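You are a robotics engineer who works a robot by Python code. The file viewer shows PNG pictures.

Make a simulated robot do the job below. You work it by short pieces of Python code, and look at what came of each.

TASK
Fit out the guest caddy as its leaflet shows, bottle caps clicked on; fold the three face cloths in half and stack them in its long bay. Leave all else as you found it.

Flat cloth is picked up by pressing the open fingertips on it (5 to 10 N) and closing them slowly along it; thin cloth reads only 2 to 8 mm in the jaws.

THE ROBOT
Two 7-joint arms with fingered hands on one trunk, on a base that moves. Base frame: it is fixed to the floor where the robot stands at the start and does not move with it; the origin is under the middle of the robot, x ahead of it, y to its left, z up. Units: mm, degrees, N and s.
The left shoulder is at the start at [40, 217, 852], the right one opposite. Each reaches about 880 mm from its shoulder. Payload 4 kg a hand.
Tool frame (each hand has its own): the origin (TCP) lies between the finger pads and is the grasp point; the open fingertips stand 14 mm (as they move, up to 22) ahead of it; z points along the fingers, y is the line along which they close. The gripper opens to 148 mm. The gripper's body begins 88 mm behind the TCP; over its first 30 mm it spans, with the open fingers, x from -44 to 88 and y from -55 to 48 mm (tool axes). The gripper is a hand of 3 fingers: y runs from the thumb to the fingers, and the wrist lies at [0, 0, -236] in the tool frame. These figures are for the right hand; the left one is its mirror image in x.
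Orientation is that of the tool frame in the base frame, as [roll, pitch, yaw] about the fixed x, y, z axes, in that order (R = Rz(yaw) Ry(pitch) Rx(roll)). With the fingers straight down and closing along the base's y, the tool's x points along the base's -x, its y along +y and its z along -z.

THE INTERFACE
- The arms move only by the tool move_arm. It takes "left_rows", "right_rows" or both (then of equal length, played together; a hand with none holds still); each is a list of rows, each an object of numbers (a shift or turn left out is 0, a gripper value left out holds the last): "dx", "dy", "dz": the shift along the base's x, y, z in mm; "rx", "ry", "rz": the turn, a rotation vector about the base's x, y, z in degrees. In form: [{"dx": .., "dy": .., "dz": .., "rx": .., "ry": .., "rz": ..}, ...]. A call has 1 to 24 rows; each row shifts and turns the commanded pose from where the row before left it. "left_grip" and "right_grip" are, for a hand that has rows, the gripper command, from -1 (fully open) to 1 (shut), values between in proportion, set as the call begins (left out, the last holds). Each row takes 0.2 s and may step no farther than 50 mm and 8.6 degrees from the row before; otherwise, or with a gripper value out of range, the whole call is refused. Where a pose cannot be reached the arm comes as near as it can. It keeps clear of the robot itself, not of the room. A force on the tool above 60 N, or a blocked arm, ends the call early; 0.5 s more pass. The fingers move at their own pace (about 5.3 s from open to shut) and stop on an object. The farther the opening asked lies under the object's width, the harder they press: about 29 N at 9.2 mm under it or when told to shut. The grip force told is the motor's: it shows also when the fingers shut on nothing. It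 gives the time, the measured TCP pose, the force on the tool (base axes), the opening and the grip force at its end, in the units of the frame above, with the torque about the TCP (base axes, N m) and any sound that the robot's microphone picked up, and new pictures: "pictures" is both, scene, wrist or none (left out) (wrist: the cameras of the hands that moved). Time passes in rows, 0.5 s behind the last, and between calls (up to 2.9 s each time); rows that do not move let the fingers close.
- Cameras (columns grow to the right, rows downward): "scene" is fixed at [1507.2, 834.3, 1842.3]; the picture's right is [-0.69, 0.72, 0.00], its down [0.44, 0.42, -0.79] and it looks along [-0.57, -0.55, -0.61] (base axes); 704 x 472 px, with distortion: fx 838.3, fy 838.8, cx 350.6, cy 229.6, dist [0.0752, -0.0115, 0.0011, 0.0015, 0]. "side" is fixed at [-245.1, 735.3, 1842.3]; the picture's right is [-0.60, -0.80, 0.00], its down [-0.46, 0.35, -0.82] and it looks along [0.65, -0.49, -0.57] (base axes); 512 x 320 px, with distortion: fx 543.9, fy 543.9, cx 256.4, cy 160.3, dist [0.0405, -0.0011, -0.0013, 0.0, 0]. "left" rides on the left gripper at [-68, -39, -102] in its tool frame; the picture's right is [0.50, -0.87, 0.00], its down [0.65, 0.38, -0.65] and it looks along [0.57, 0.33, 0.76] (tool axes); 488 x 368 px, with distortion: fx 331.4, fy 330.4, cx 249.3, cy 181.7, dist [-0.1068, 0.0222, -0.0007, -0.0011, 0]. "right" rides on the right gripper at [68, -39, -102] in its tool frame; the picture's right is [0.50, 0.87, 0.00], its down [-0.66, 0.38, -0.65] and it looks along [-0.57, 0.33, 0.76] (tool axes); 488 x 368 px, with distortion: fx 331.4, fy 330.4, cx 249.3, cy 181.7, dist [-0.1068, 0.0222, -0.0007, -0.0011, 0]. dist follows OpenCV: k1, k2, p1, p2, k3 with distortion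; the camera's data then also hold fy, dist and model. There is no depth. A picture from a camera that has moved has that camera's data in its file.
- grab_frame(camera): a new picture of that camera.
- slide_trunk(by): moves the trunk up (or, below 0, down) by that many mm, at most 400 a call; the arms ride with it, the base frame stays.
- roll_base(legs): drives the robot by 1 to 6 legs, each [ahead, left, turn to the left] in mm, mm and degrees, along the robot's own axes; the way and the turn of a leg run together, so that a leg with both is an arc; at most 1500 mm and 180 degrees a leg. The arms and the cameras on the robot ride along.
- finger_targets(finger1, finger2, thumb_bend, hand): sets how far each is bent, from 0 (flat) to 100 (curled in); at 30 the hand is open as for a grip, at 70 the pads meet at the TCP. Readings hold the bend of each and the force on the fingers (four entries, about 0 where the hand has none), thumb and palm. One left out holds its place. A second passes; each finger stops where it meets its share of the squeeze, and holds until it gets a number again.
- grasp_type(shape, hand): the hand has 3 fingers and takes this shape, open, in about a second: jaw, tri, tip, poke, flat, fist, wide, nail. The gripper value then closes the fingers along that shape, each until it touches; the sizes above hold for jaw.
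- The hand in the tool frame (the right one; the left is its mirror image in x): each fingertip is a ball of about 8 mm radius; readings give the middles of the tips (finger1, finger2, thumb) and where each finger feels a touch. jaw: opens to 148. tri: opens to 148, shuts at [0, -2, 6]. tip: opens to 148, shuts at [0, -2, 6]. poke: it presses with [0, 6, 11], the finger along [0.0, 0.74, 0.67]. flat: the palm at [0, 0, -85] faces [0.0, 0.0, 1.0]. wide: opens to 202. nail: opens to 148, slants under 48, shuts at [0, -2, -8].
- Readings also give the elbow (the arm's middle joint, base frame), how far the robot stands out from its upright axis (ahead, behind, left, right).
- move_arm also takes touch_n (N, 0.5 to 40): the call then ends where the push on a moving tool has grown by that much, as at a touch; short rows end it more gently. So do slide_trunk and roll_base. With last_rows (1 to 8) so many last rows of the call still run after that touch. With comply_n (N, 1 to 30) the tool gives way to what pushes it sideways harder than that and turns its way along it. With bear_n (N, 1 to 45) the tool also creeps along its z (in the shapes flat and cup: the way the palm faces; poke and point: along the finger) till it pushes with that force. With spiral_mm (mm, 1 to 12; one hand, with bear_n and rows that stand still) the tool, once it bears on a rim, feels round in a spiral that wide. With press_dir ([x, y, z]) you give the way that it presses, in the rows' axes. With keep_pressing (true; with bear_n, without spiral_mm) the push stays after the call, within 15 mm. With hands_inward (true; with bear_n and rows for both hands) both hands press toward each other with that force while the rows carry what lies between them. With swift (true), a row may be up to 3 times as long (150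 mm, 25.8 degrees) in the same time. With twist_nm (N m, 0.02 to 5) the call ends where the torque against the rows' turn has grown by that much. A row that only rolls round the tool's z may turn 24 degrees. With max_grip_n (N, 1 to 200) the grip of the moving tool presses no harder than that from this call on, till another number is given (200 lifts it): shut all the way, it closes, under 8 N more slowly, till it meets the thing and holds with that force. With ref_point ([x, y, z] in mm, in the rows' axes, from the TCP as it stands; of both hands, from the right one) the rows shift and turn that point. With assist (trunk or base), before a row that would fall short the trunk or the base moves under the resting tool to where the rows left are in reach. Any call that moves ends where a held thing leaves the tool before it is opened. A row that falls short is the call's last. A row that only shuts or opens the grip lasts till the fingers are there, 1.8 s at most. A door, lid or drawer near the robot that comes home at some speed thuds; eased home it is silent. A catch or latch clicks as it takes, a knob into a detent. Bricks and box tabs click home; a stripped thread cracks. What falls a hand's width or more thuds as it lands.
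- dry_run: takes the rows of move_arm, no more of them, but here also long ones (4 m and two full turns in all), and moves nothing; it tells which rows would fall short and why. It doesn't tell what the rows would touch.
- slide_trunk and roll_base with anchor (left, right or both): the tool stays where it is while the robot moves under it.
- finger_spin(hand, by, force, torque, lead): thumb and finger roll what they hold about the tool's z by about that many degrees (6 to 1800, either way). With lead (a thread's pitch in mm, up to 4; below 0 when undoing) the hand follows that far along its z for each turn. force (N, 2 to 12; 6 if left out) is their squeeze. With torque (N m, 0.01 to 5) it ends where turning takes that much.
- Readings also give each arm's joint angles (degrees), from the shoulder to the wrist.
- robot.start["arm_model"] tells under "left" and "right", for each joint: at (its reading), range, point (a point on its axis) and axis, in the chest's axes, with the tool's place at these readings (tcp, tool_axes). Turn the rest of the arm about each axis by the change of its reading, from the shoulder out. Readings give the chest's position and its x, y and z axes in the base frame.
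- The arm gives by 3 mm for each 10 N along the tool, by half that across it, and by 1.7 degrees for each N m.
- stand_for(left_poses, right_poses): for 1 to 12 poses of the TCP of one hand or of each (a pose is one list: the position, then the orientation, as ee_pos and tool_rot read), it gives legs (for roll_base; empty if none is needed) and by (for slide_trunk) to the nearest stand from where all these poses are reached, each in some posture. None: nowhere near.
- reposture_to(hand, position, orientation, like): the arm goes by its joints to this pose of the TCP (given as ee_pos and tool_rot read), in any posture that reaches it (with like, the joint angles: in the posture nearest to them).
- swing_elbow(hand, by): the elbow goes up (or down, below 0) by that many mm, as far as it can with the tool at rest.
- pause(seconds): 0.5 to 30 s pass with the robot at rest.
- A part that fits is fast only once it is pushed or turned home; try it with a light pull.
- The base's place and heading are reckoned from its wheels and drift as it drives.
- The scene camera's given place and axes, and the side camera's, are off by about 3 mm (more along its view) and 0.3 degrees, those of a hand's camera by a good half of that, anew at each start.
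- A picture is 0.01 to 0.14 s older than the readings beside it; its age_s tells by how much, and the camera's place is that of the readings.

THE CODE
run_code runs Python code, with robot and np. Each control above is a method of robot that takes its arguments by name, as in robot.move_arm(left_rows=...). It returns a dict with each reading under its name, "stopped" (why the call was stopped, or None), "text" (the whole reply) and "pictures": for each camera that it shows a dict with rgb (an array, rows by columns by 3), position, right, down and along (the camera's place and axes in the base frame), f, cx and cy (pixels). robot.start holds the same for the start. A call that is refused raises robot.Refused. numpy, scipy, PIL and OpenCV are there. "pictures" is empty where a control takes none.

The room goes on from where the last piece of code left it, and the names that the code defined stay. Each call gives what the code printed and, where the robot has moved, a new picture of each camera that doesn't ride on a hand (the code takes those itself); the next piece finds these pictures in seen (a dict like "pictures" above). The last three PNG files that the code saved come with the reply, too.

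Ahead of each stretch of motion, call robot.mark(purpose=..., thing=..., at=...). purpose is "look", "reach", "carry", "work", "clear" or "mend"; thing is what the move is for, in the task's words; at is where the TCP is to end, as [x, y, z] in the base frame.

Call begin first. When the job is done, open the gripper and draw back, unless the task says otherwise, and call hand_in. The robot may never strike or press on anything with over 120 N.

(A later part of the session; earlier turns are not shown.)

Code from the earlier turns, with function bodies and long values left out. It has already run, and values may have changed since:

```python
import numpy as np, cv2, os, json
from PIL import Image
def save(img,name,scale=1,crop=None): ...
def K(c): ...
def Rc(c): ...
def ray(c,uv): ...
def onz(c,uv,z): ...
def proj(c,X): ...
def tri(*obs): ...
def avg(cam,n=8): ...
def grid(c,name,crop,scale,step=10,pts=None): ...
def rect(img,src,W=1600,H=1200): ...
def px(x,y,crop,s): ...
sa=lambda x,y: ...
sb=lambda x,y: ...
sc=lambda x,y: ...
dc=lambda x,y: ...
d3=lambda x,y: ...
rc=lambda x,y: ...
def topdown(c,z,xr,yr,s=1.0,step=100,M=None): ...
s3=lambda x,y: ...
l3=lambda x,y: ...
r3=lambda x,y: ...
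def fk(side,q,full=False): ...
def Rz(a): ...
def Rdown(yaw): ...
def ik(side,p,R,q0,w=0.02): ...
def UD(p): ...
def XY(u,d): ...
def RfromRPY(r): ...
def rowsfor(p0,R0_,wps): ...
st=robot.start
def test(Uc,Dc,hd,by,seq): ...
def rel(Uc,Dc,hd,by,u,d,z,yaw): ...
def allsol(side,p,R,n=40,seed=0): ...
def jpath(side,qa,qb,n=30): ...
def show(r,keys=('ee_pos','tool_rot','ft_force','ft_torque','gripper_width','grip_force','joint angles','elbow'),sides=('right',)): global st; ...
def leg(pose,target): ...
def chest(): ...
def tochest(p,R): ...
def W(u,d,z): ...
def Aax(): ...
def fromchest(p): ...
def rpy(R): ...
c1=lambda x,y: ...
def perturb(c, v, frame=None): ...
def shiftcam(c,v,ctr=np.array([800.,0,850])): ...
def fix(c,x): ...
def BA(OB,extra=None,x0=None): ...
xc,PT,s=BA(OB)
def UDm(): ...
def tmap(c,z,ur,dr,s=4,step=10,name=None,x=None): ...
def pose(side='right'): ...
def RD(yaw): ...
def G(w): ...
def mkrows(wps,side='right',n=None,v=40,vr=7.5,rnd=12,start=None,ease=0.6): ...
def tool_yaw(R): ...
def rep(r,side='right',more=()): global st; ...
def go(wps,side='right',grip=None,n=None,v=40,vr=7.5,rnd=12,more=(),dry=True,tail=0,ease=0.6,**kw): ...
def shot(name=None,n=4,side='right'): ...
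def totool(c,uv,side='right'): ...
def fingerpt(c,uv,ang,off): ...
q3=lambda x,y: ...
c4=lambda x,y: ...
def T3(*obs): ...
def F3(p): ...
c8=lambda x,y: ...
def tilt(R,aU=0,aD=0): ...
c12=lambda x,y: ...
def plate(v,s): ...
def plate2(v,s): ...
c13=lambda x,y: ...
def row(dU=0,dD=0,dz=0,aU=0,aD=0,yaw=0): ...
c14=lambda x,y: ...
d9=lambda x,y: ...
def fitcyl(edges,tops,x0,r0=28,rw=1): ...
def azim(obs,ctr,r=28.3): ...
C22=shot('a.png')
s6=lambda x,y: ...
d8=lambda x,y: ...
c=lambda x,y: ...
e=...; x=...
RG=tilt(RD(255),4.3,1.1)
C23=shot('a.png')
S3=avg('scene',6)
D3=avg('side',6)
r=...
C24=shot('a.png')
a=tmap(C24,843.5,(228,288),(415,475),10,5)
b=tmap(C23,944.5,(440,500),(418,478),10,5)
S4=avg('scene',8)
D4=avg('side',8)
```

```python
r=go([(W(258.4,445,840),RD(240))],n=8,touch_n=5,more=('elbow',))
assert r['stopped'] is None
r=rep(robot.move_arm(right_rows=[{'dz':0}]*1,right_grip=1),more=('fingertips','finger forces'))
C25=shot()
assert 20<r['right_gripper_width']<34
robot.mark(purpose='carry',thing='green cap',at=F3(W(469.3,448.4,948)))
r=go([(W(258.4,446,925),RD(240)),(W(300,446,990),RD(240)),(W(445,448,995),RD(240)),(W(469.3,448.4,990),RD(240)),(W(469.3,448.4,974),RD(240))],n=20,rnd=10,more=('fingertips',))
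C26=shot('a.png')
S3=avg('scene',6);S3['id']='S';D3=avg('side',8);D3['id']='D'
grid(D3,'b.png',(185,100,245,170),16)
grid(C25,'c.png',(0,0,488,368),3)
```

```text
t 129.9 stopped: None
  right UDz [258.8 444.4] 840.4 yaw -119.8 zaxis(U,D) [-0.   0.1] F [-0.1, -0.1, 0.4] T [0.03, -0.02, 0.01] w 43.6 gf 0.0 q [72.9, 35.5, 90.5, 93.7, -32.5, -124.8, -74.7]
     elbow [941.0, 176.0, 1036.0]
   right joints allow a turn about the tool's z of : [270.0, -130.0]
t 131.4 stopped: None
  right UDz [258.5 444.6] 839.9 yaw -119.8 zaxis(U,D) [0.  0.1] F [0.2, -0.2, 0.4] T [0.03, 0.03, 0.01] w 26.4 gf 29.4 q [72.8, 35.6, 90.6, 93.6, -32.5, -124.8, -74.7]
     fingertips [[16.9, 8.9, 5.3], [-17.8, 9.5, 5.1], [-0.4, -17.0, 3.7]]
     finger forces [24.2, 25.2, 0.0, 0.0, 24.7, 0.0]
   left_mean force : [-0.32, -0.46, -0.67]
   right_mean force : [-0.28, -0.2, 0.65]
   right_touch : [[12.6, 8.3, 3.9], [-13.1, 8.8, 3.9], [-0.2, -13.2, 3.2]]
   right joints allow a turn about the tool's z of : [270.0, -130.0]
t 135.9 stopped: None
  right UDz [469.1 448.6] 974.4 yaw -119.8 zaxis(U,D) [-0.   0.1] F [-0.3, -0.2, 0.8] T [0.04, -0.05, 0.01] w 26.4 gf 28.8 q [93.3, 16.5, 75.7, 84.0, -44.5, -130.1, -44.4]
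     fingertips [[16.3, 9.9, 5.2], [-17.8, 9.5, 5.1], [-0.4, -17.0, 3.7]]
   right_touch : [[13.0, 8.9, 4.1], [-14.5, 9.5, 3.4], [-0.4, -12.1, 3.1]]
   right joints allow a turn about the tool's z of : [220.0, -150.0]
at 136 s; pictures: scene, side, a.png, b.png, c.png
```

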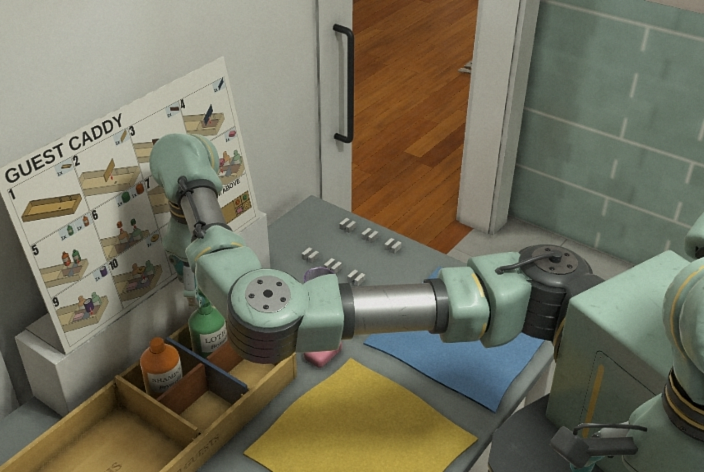

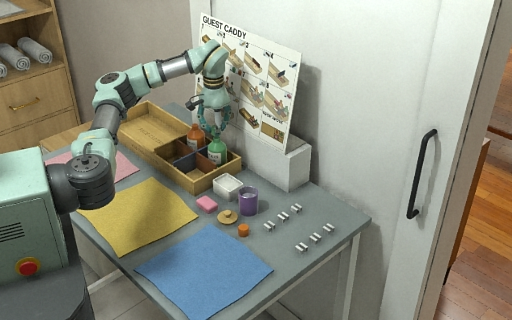

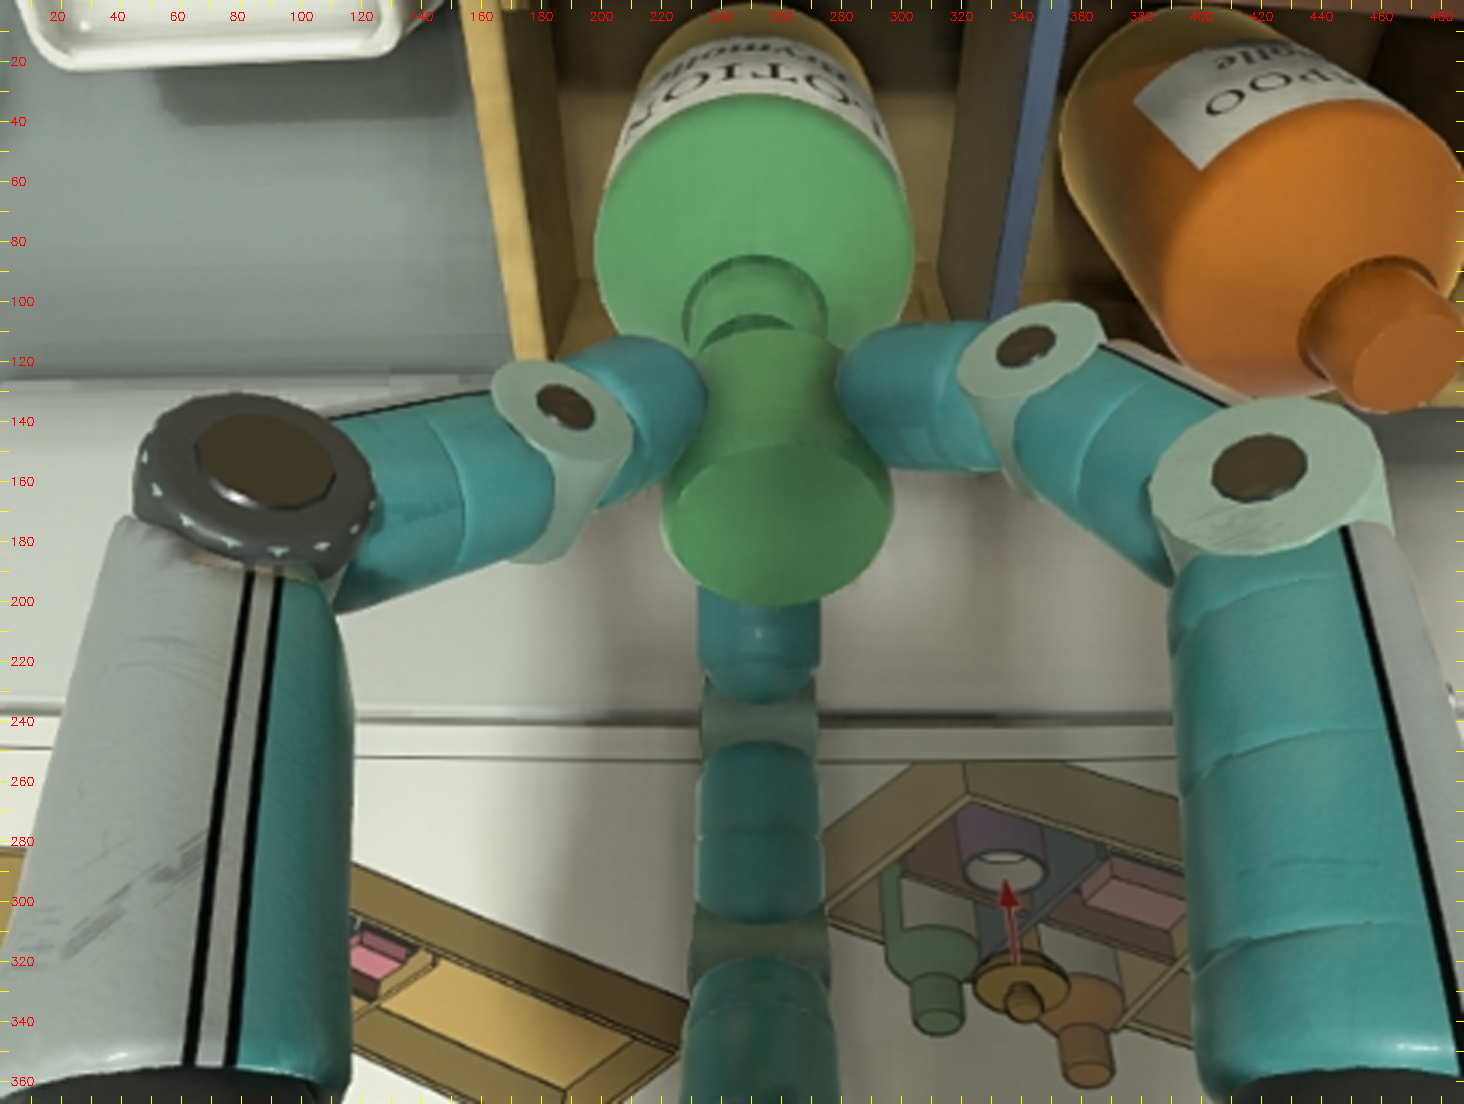

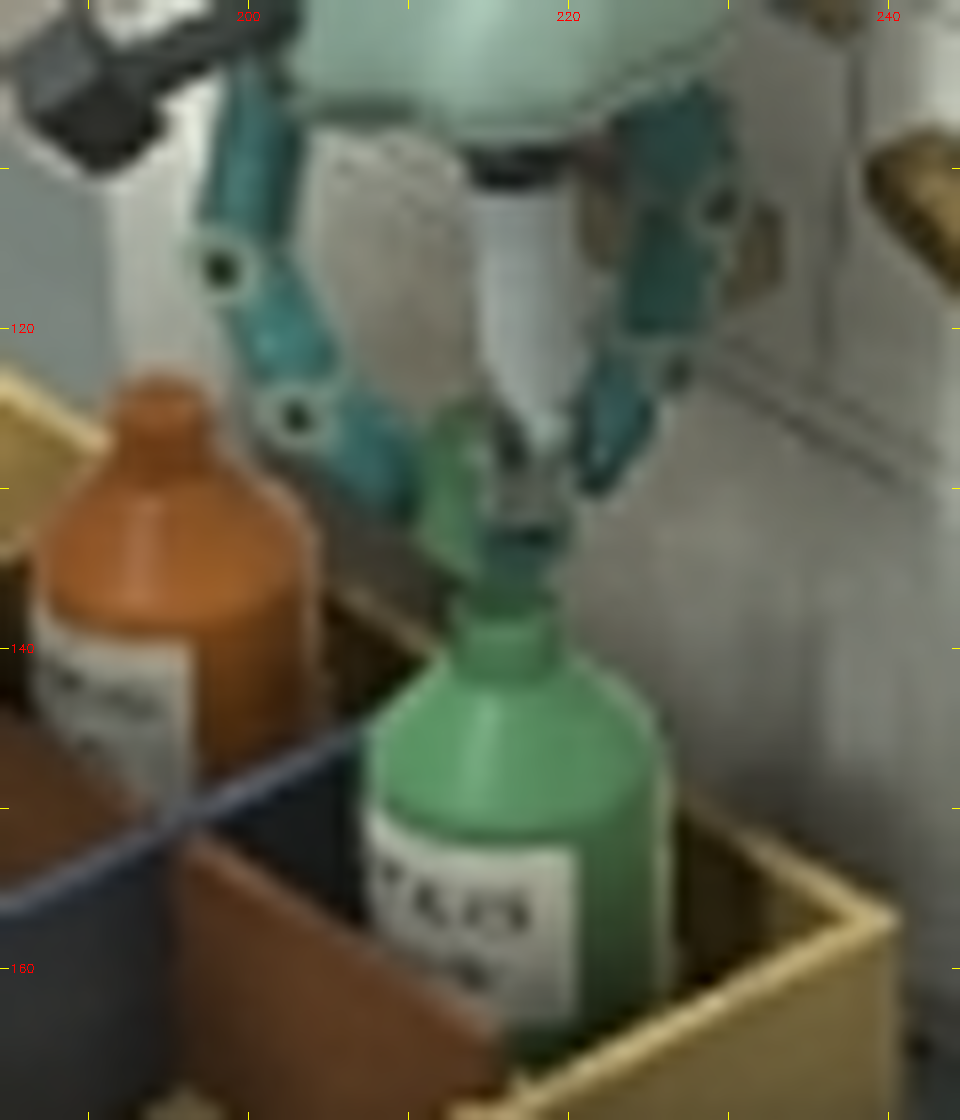

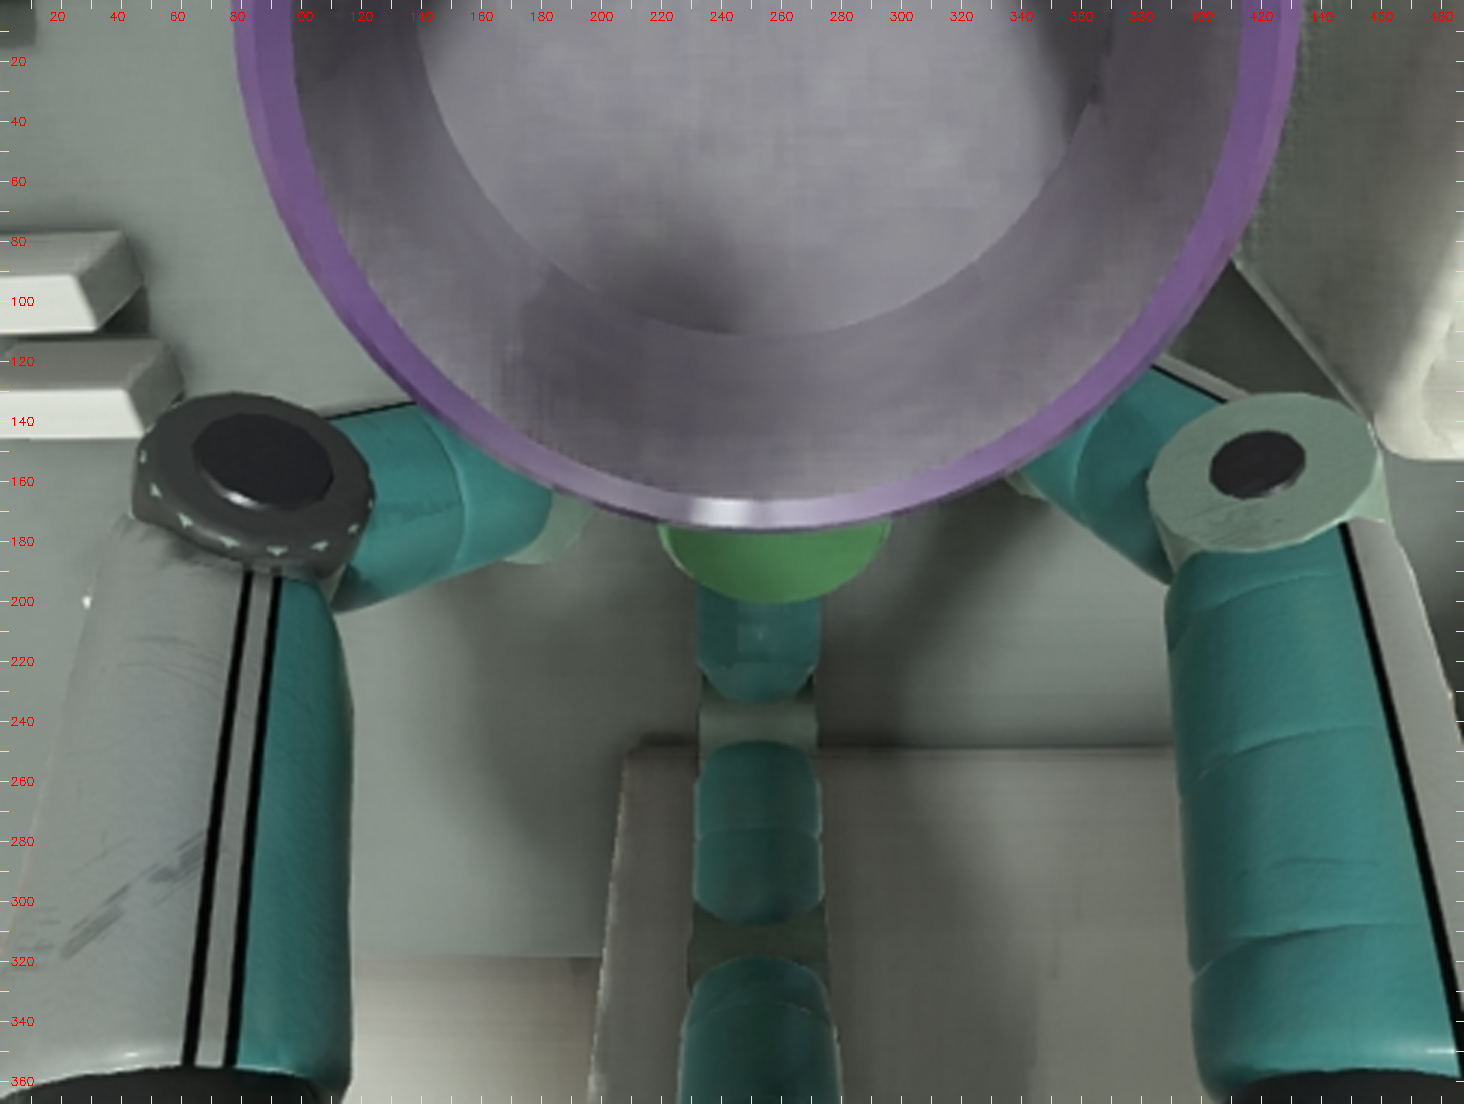

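```python
ims=[tmap(C26,z,(445,495),(423,473),10,5) for z in (978.5,954.5,944.5)]
ims2=[tmap(C26,928,(445,495),(423,473),10,5),tmap(C26,944.5,(547,597),(423,473),10,5),tmap(C26,928,(547,597),(423,473),10,5)]
Image.fromarray(np.vstack([np.hstack(ims),np.hstack(ims2)])).save('a.png')
grid(C26,'b.png',(205,75,315,210),9)
cc=fix(C26,xc)['position']; print(UD(cc),cc[2])
```

```text
[468.1 371.2] 1076.6223348667033
at 136 s; pictures: a.png, b.png
```

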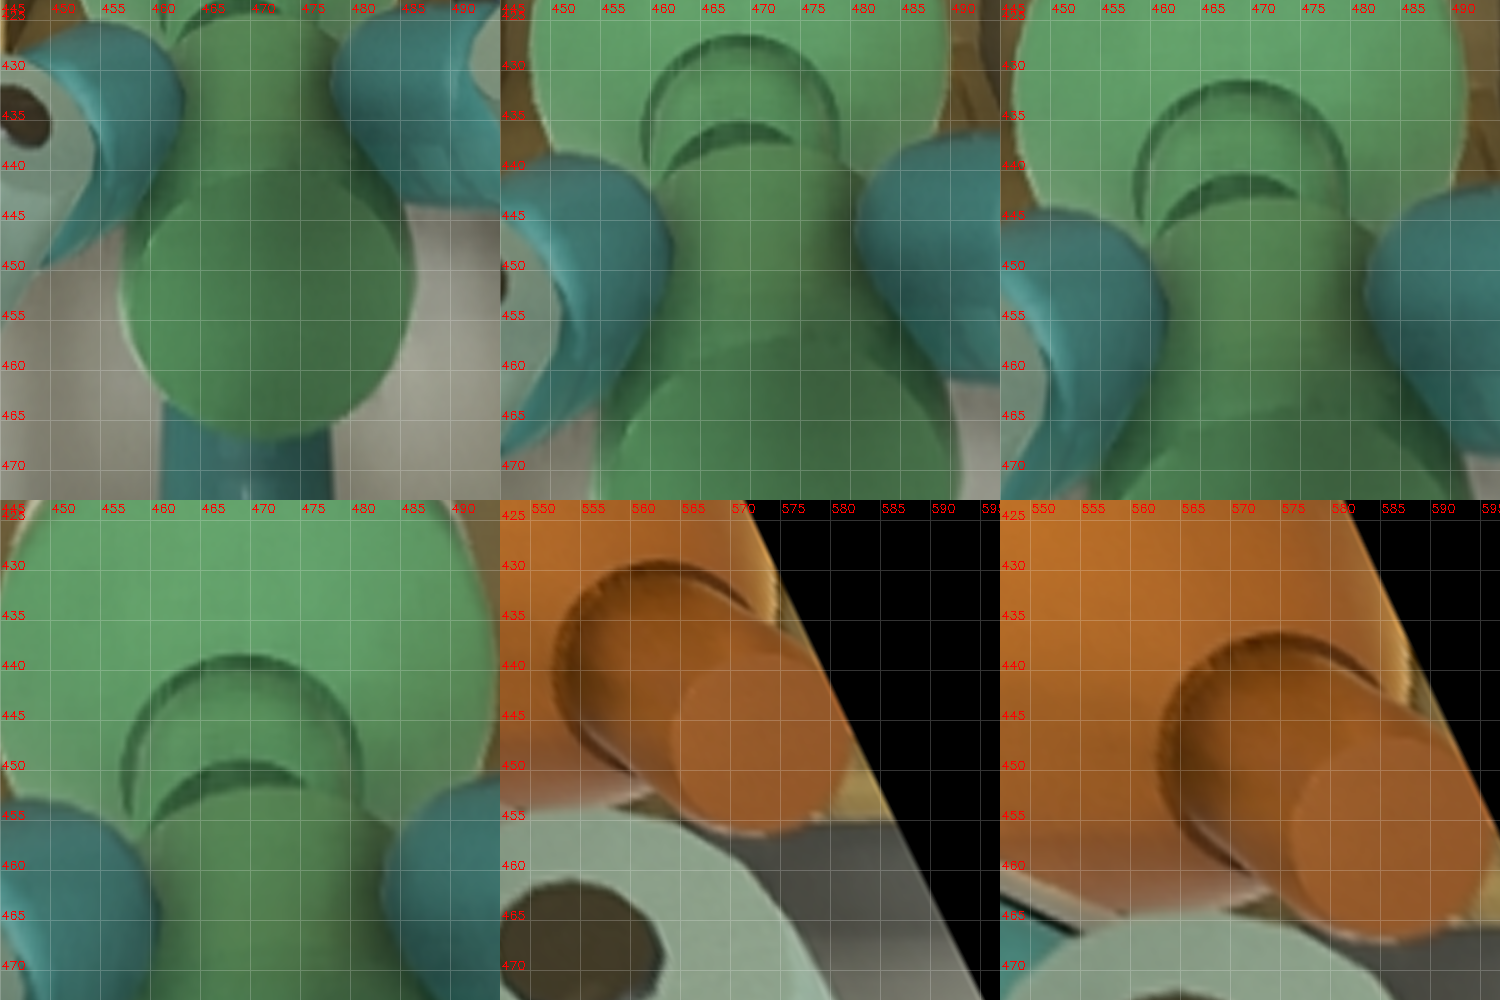

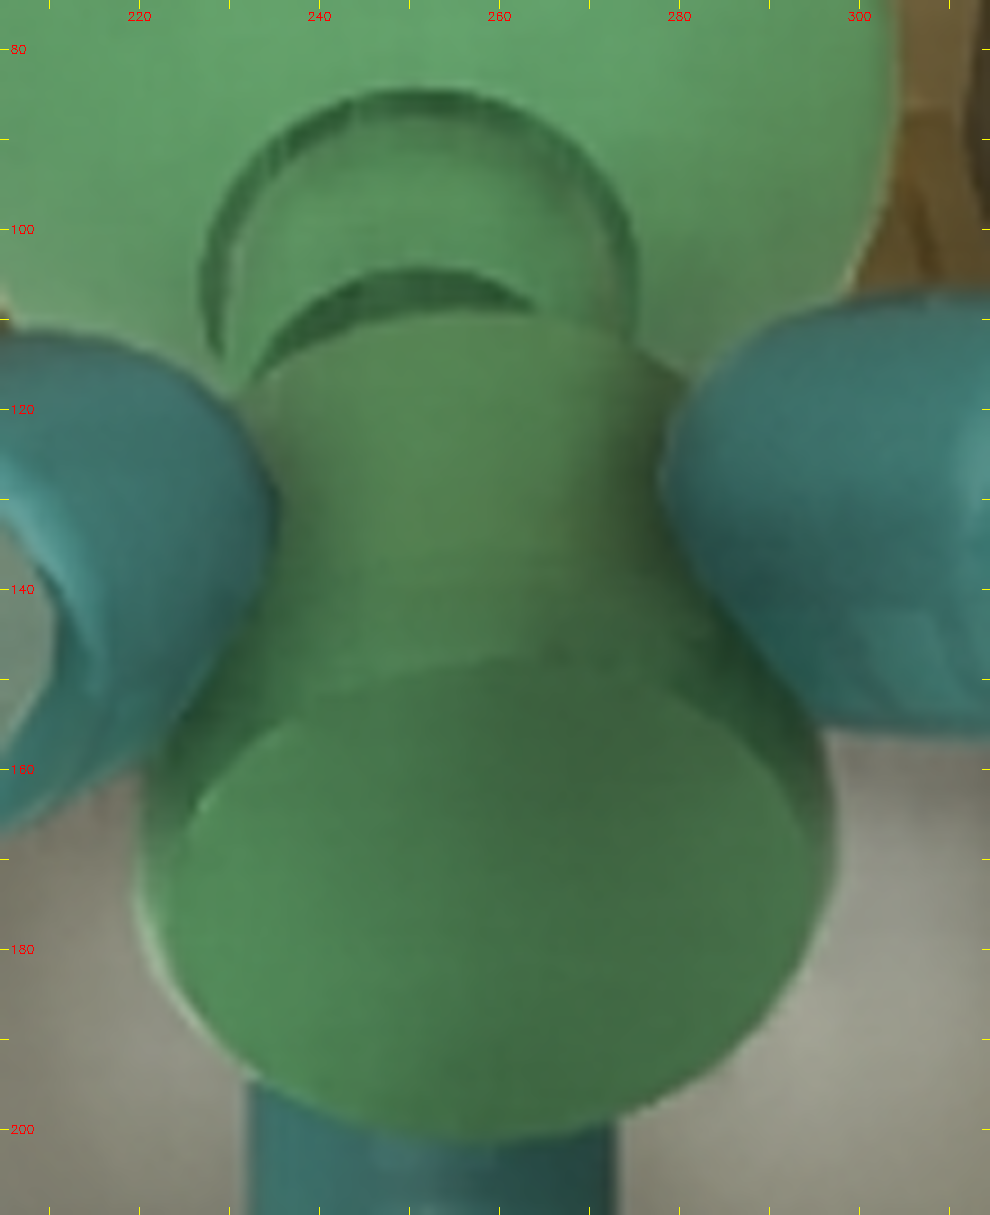

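```python
robot.mark(purpose='work',thing='green cap',at=F3(W(467.1,447.2,946)))
rows=[row(dU=-1.2,dD=-.9,dz=-2,aU=.4,aD=.5),row(dU=-.9,dD=-.7,dz=-3,aU=.3,aD=.5)]+[row(dz=-3)]*3+[row(dz=-2)]*9
r=rep(robot.move_arm(right_rows=rows,touch_n=8),more=('fingertips',))
C27=shot('a.png')
```

```text
t 139.3 stopped: stopped in row 14 (right hand): the force on the tool changed by as much as was asked; the commanded pose now lies on the row's line, as far along as the tool got
  right UDz [467.2 446.9] 948.3 yaw -119.8 zaxis(U,D) [0.6 0.9] F [-0.4, 0.2, 1.4] T [-0.01, 0.02, 0.0] w 26.4 gf 29.1 q [90.0, 15.9, 77.3, 87.0, -42.3, -128.1, -47.2]
     fingertips [[16.3, 9.9, 5.2], [-18.3, 10.7, 5.2], [-0.5, -16.1, 3.6]]
   right_touch : [[13.5, 8.8, 3.9], [-13.3, 8.1, 4.3], [0.0, -11.6, 2.5]]
   right joints allow a turn about the tool's z of : [230.0, -150.0]
   heard : snap
   stopped in row 14 (right hand) : the force on the tool changed by as much as was asked; the commanded pose now lies on the row's line, as far along as the tool got
at 139 s; pictures: scene, side, a.png
```

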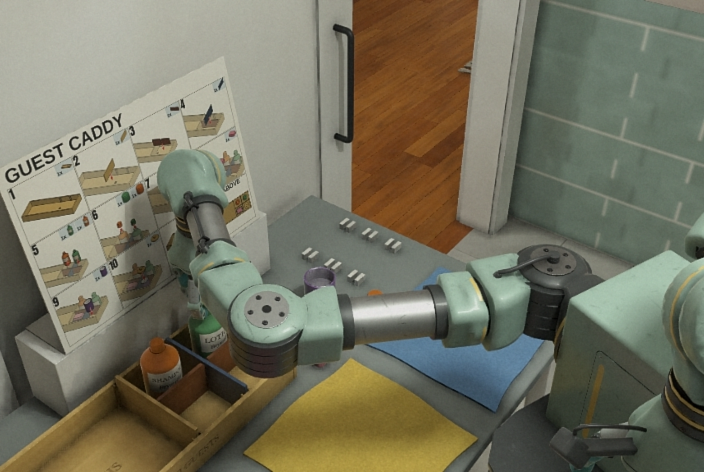

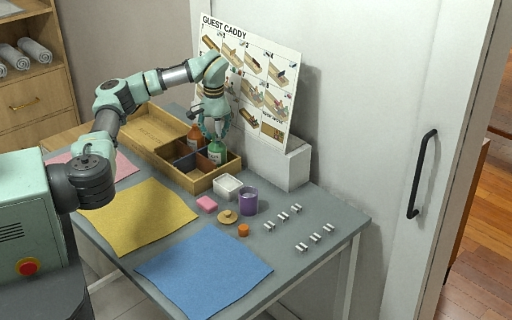

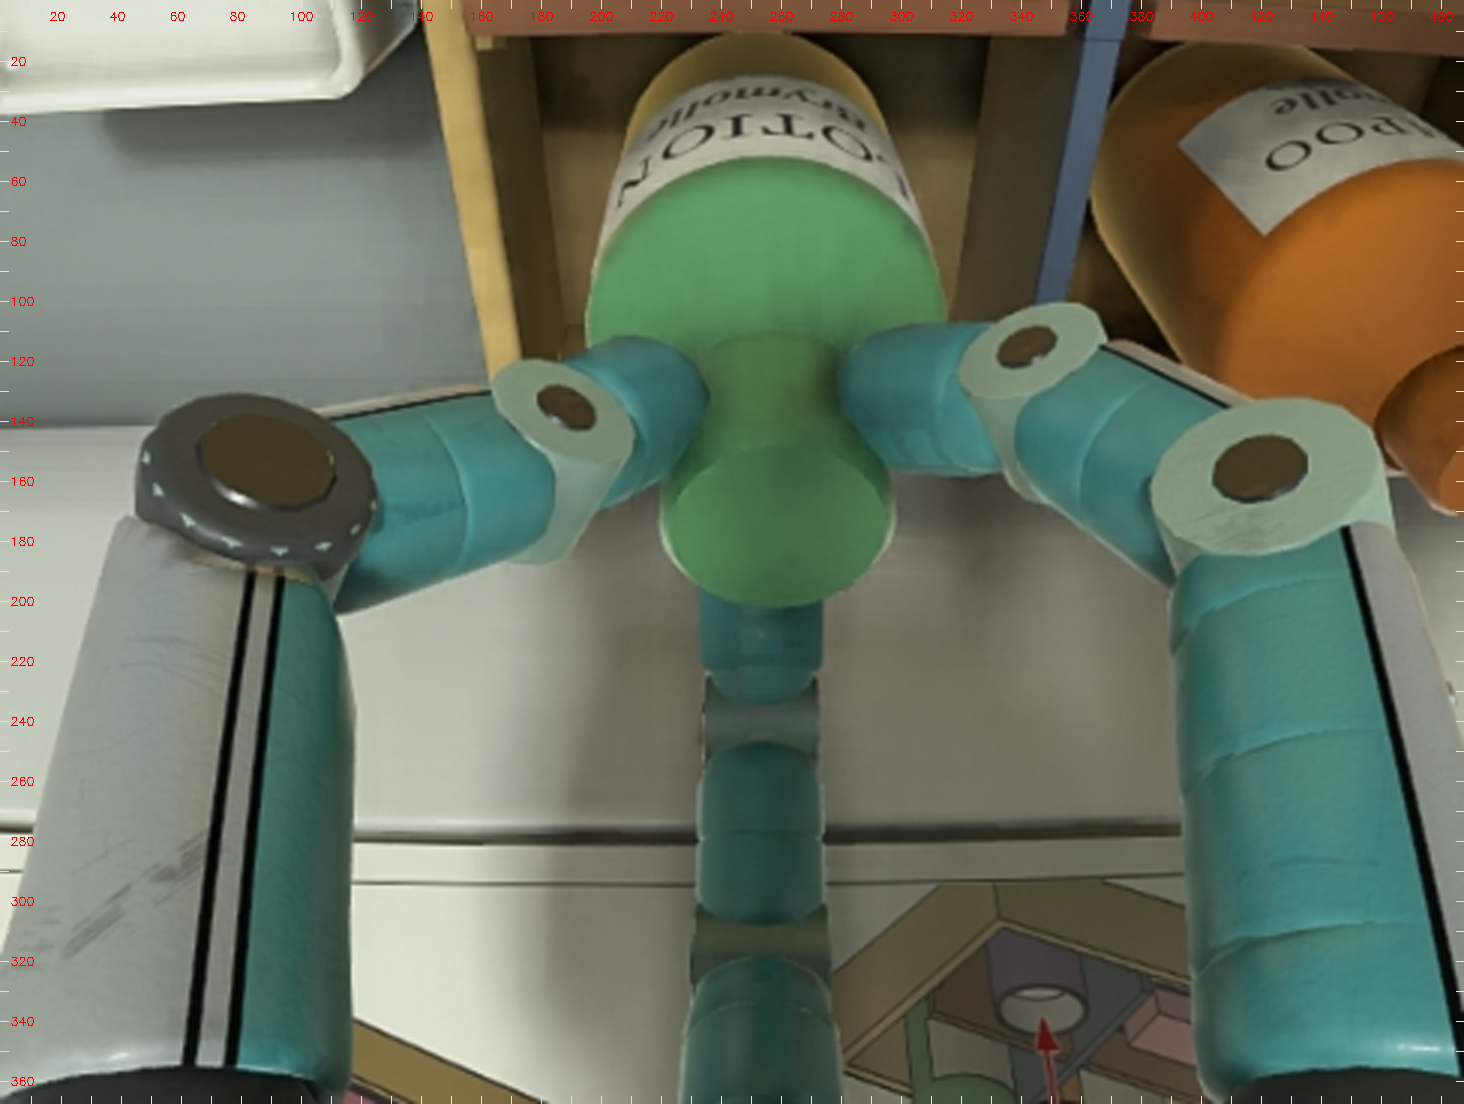

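```python
r=rep(robot.move_arm(right_rows=[row(dz=-1.5)]*4,touch_n=16))
zt=st['right_ee_pos'][2]
r=rep(robot.move_arm(right_rows=[row(dz=2.5)]*2+[row()]*2))
```

```text
t 140.4 stopped: None
  right UDz [466.8 446.6] 947.6 yaw -119.8 zaxis(U,D) [0.6 1.2] F [-0.3, -0.4, 11.4] T [-0.03, 0.02, 0.01] w 26.4 gf 29.1 q [89.7, 15.9, 77.4, 87.0, -42.1, -127.8, -47.3]
   right_touch : [[12.7, 9.2, 4.3], [-13.1, 8.8, 3.6], [-0.4, -12.3, 3.3]]
   right joints allow a turn about the tool's z of : [230.0, -150.0]
t 141.3 stopped: None
  right UDz [466.9 446.7] 948.0 yaw -119.8 zaxis(U,D) [0.6 0.9] F [-0.2, 0.2, 2.8] T [-0.02, 0.03, 0.0] w 26.4 gf 28.6 q [89.9, 15.9, 77.4, 87.0, -42.3, -128.0, -47.3]
   left_mean force : [-0.76, 0.11, -0.03]
   right_mean force : [-0.36, 0.38, 3.43]
   right_touch : [[13.1, 8.7, 4.4], [-12.6, 9.2, 4.3], [0.1, -12.4, 2.6]]
   right joints allow a turn about the tool's z of : [230.0, -150.0]
at 141 s; pictures: scene, side
```

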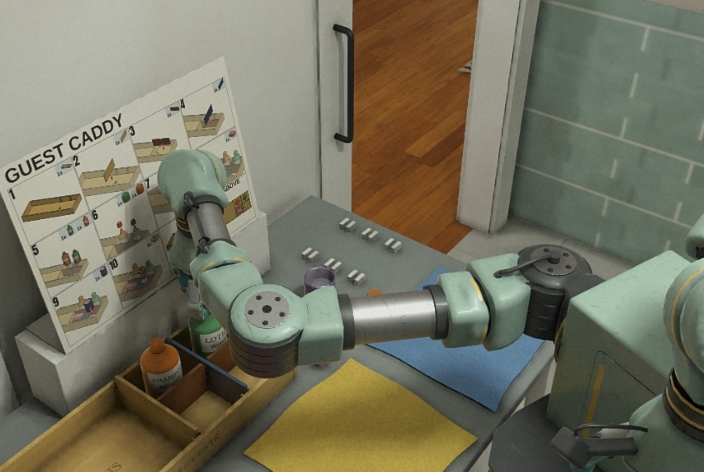

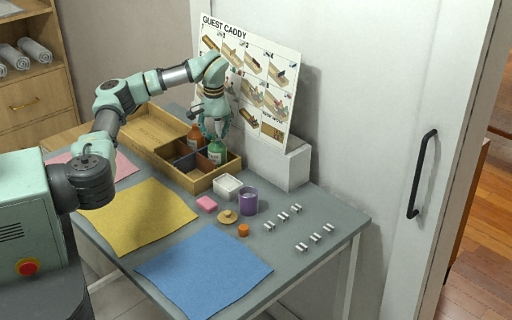

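```python
r=rep(robot.move_arm(right_rows=[row(dz=2.5)]*2+[row()]*2))
```

```text
t 142.3 stopped: None
  right UDz [467.5 446.7] 951.3 yaw -119.8 zaxis(U,D) [0.6 0.9] F [-0.3, -0.1, -1.9] T [0.04, -0.04, 0.01] w 26.0 gf 29.3 q [90.4, 15.8, 77.1, 87.0, -42.6, -128.2, -47.1]
   left_mean force : [-0.76, 0.21, -0.2]
   right_mean force : [-0.03, -0.11, -2.09]
   right_touch : [[13.0, 8.4, 4.1], [-13.2, 9.5, 4.1], [0.2, -12.2, 3.2]]
   right joints allow a turn about the tool's z of : [230.0, -150.0]
at 142 s; pictures: scene, side
```

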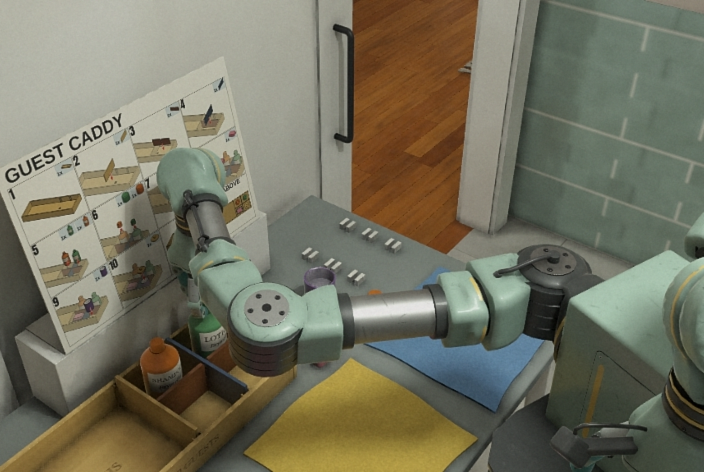

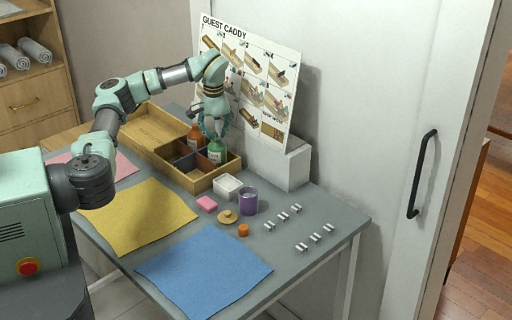

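```python
r=rep(robot.move_arm(right_rows=[row(dz=-2.2)]*2))
robot.mark(purpose='clear',thing='green cap',at=F3(W(467,447,990)))
rep(robot.move_arm(right_rows=[{'dz':0}],right_grip=G(44)))
robot.mark(purpose='reach',thing='orange cap',at=F3(W(195.5,308,840)))
r=go([(W(467,447,985),RD(240)),(W(420,425,992),RD(240)),(W(215,318,950),RD(240)),(W(195.8,308,915),RD(240)),(W(195.8,308,874),RD(240))],n=18,rnd=12,more=('elbow',))
C28=shot('a.png')
tmap(C28,844,(165,225),(278,338),10,5,'b.png')
S4=avg('scene',8);S4['id']='S';D4=avg('side',8);D4['id']='D'
grid(S4,'c.png',(110,270,290,420),7)
```

```text
t 143.0 stopped: None
  right UDz [466.9 447. ] 948.2 yaw -119.8 zaxis(U,D) [0.6 0.9] F [0.1, -0.3, -0.6] T [0.02, 0.02, 0.0] w 26.4 gf 29.4 q [90.0, 15.8, 77.3, 87.1, -42.3, -128.0, -47.3]
   right_touch : [[12.9, 9.8, 3.6], [-12.6, 9.0, 3.3], [0.0, -12.4, 2.9]]
   right joints allow a turn about the tool's z of : [230.0, -150.0]
t 144.2 stopped: None
  right UDz [467.1 446.8] 947.8 yaw -119.8 zaxis(U,D) [0.6 0.9] F [-0.3, 0.1, 0.6] T [-0.01, -0.05, 0.0] w 44.0 gf 0.1 q [90.0, 15.9, 77.4, 87.0, -42.3, -128.0, -47.3]
   left_mean force : [-0.75, 0.25, -0.26]
   right_mean force : [-0.21, -0.24, 1.06]
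   right joints allow a turn about the tool's z of : [230.0, -150.0]
t 148.5 stopped: None
  right UDz [195.8 307.8] 874.4 yaw -120.2 zaxis(U,D) [0.1 0.1] F [0.1, -0.1, 0.4] T [0.02, 0.02, 0.02] w 43.6 gf 0.0 q [72.6, 37.9, 90.7, 123.5, -33.6, -134.6, -100.5]
     elbow [929.0, 168.0, 1039.0]
   right joints allow a turn about the tool's z of : [300.0, -90.0]
at 148 s; pictures: scene, side, a.png, b.png, c.png
```

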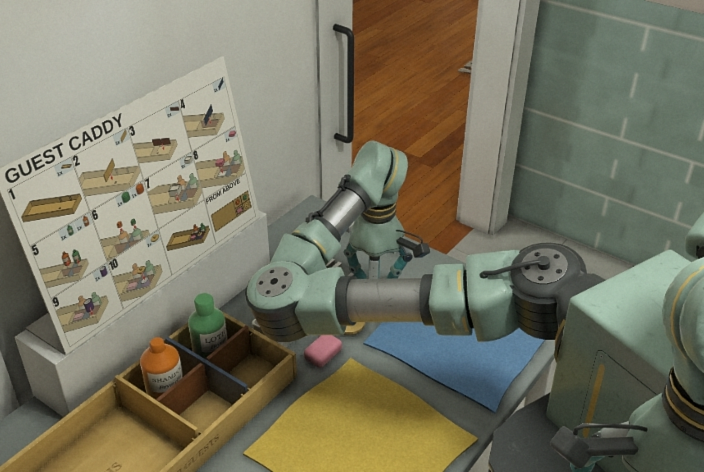

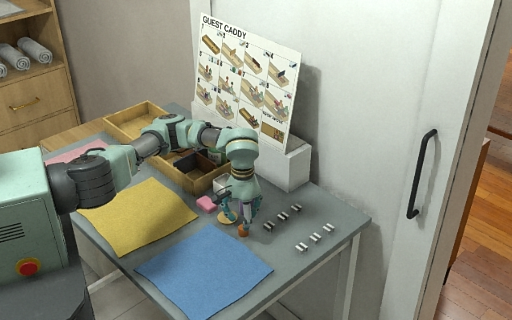

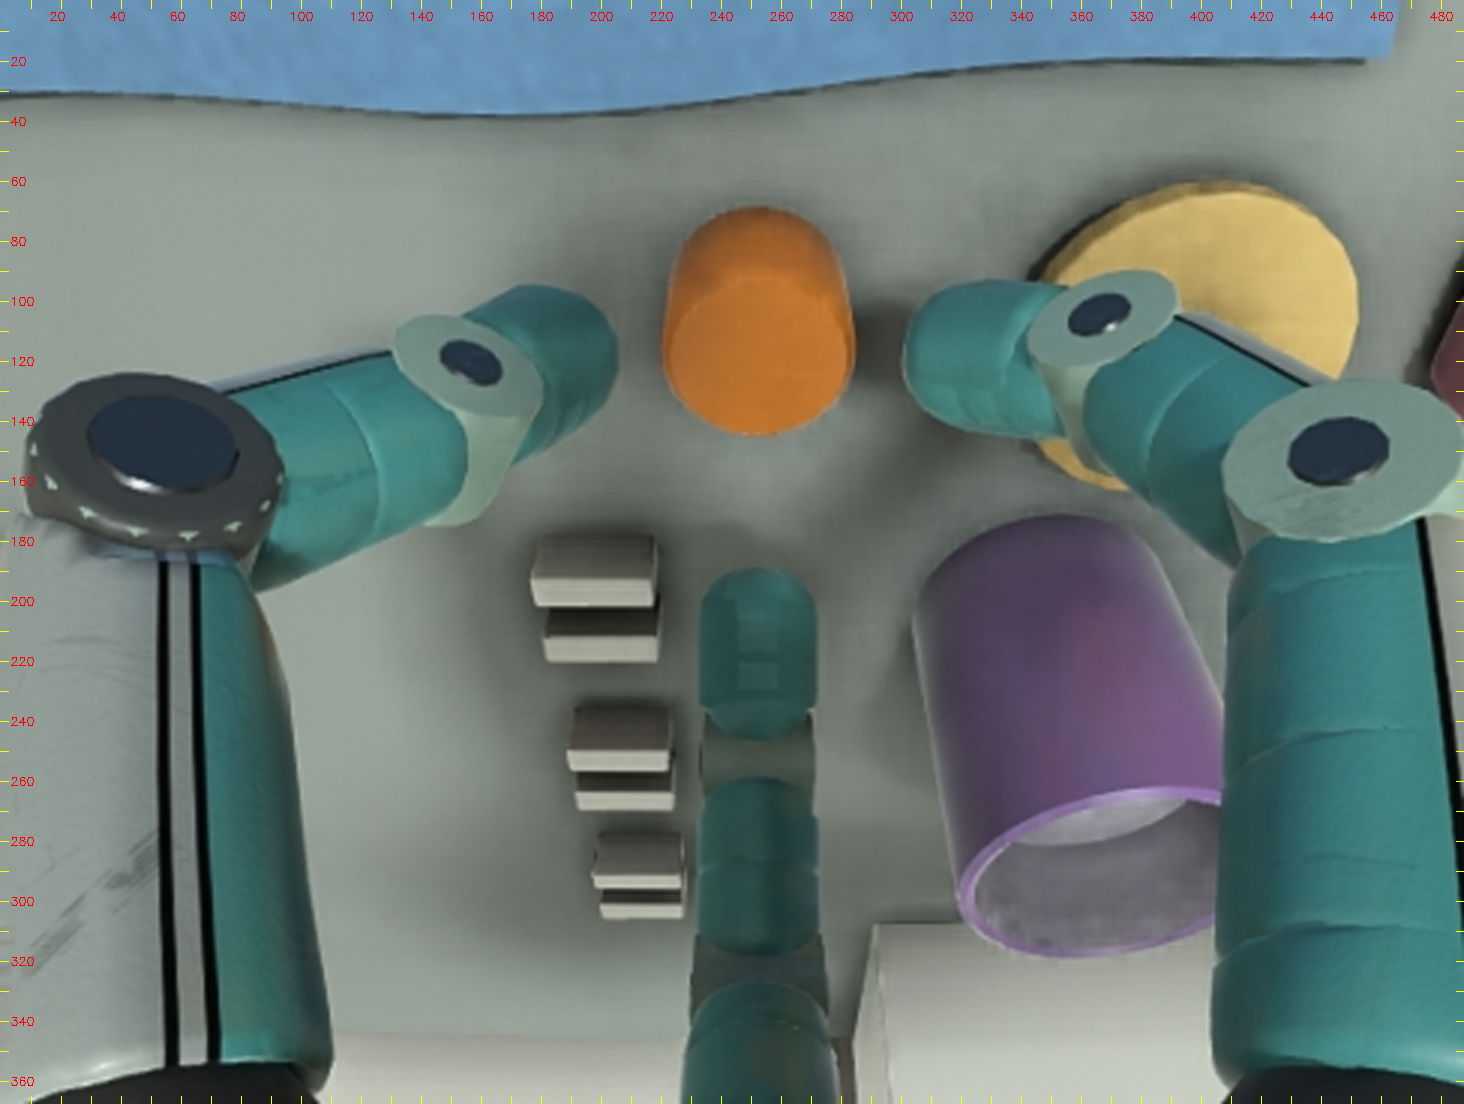

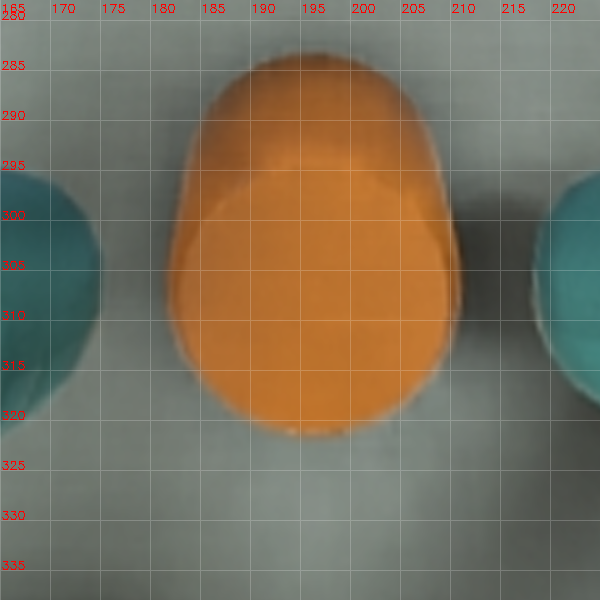

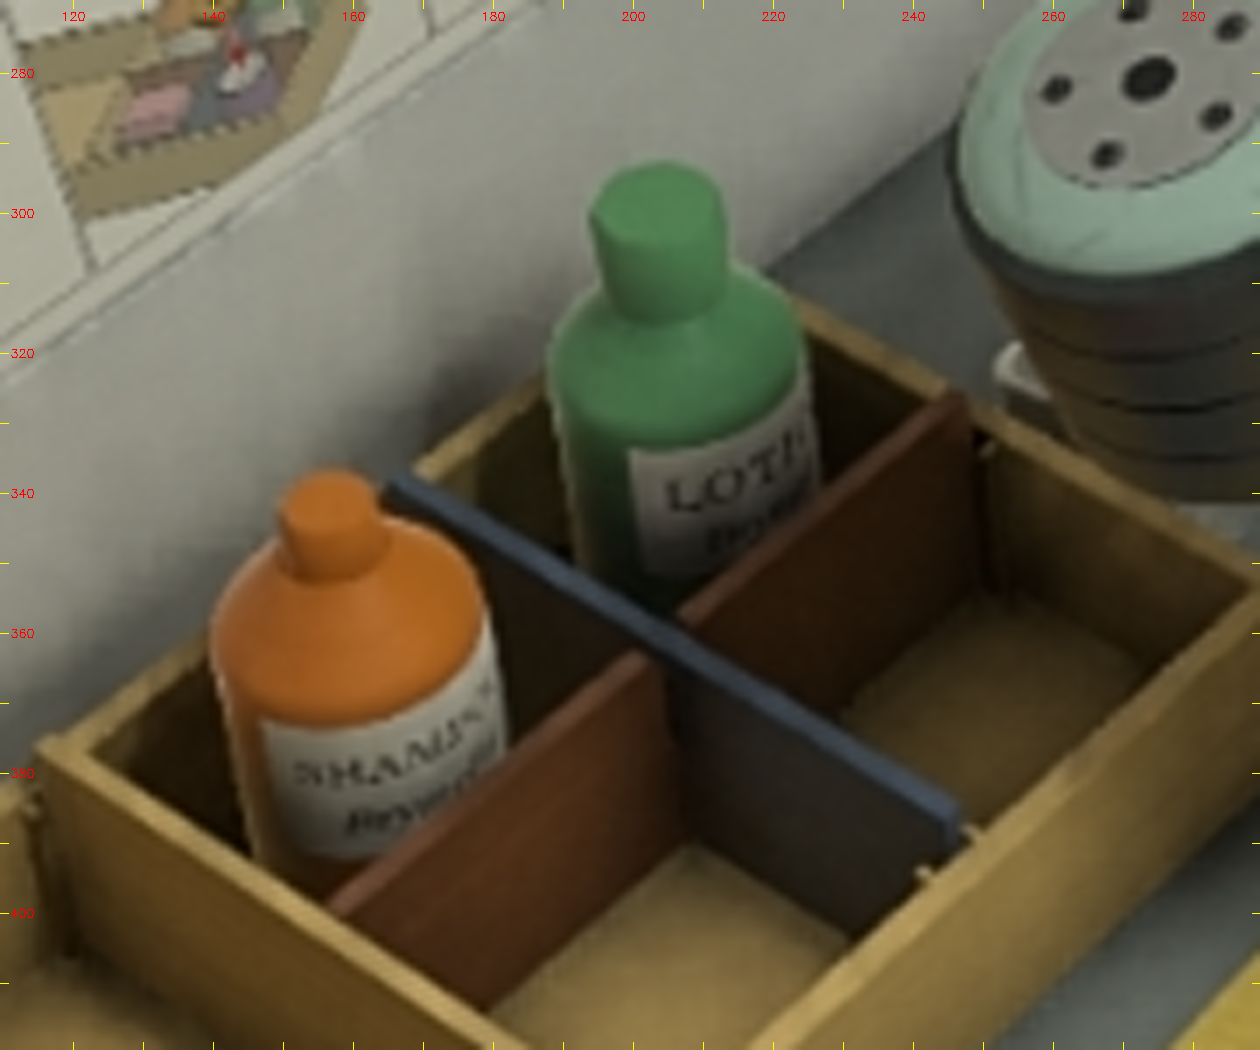

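```python
r=go([(W(196.1,307.8,840),RD(240))],n=8,touch_n=5,more=('elbow',))
assert r['stopped'] is None
r=rep(robot.move_arm(right_rows=[{'dz':0}]*1,right_grip=1),more=('fingertips','finger forces'))
C29=shot()
assert 20<r['right_gripper_width']<34
robot.mark(purpose='carry',thing='orange cap',at=F3(W(571,446,948)))
r=go([(W(197,308,915),RD(240)),(W(260,325,985),RD(240)),(W(520,410,1002),RD(240)),(W(571.2,445.8,995),RD(240)),(W(571.2,445.8,974),RD(240))],n=21,rnd=10,more=('fingertips',))
C30=shot('a.png')
ims=[tmap(C30,z,(547,597),(421,471),10,5) for z in (981.5,957.5,945.3)]
Image.fromarray(np.hstack(ims)).save('b.png')
grid(C30,'c.png',(205,75,315,210),9)
```

```text
t 150.6 stopped: None
  right UDz [196.8 307.9] 840.0 yaw -120.2 zaxis(U,D) [0.1 0.1] F [-0.2, -0.1, 0.7] T [0.02, -0.03, 0.01] w 43.6 gf 0.0 q [69.2, 36.2, 97.0, 123.0, -31.1, -130.7, -101.3]
     elbow [931.0, 176.1, 1018.0]
   right joints allow a turn about the tool's z of : [310.0, -100.0]
t 152.2 stopped: None
  right UDz [196.8 307.9] 840.0 yaw -120.2 zaxis(U,D) [0.1 0.1] F [-0.2, -0.2, 0.7] T [0.04, -0.03, 0.01] w 26.0 gf 29.4 q [69.1, 36.1, 97.0, 123.0, -31.1, -130.7, -101.3]
     fingertips [[15.9, 10.1, 4.9], [-18.3, 11.0, 4.3], [0.2, -18.3, 5.6]]
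     finger forces [25.4, 26.3, 0.0, 0.1, 26.1, 0.0]
   left_mean force : [-0.89, 0.08, -0.3]
   right_mean force : [-0.2, -0.09, 0.77]
   right_touch : [[12.3, 7.2, 4.0], [-14.3, 8.5, 3.1], [-1.2, -14.7, 3.8]]
   right joints allow a turn about the tool's z of : [310.0, -100.0]
t 157.0 stopped: None
  right UDz [570.8 446. ] 974.2 yaw -119.8 zaxis(U,D) [ 0.  -0.1] F [-0.2, 0.0, 0.6] T [-0.01, -0.04, 0.02] w 25.6 gf 28.6 q [96.9, 10.7, 81.1, 71.6, -51.0, -123.3, -30.8]
     fingertips [[15.3, 8.1, 4.4], [-18.3, 11.0, 4.3], [0.2, -18.3, 5.6]]
   right_touch : [[11.8, 6.9, 3.9], [-15.2, 8.7, 4.6], [-0.8, -14.1, 3.3]]
   right joints allow a turn about the tool's z of : [210.0, -170.0]
at 157 s; pictures: scene, side, a.png, b.png, c.png
```

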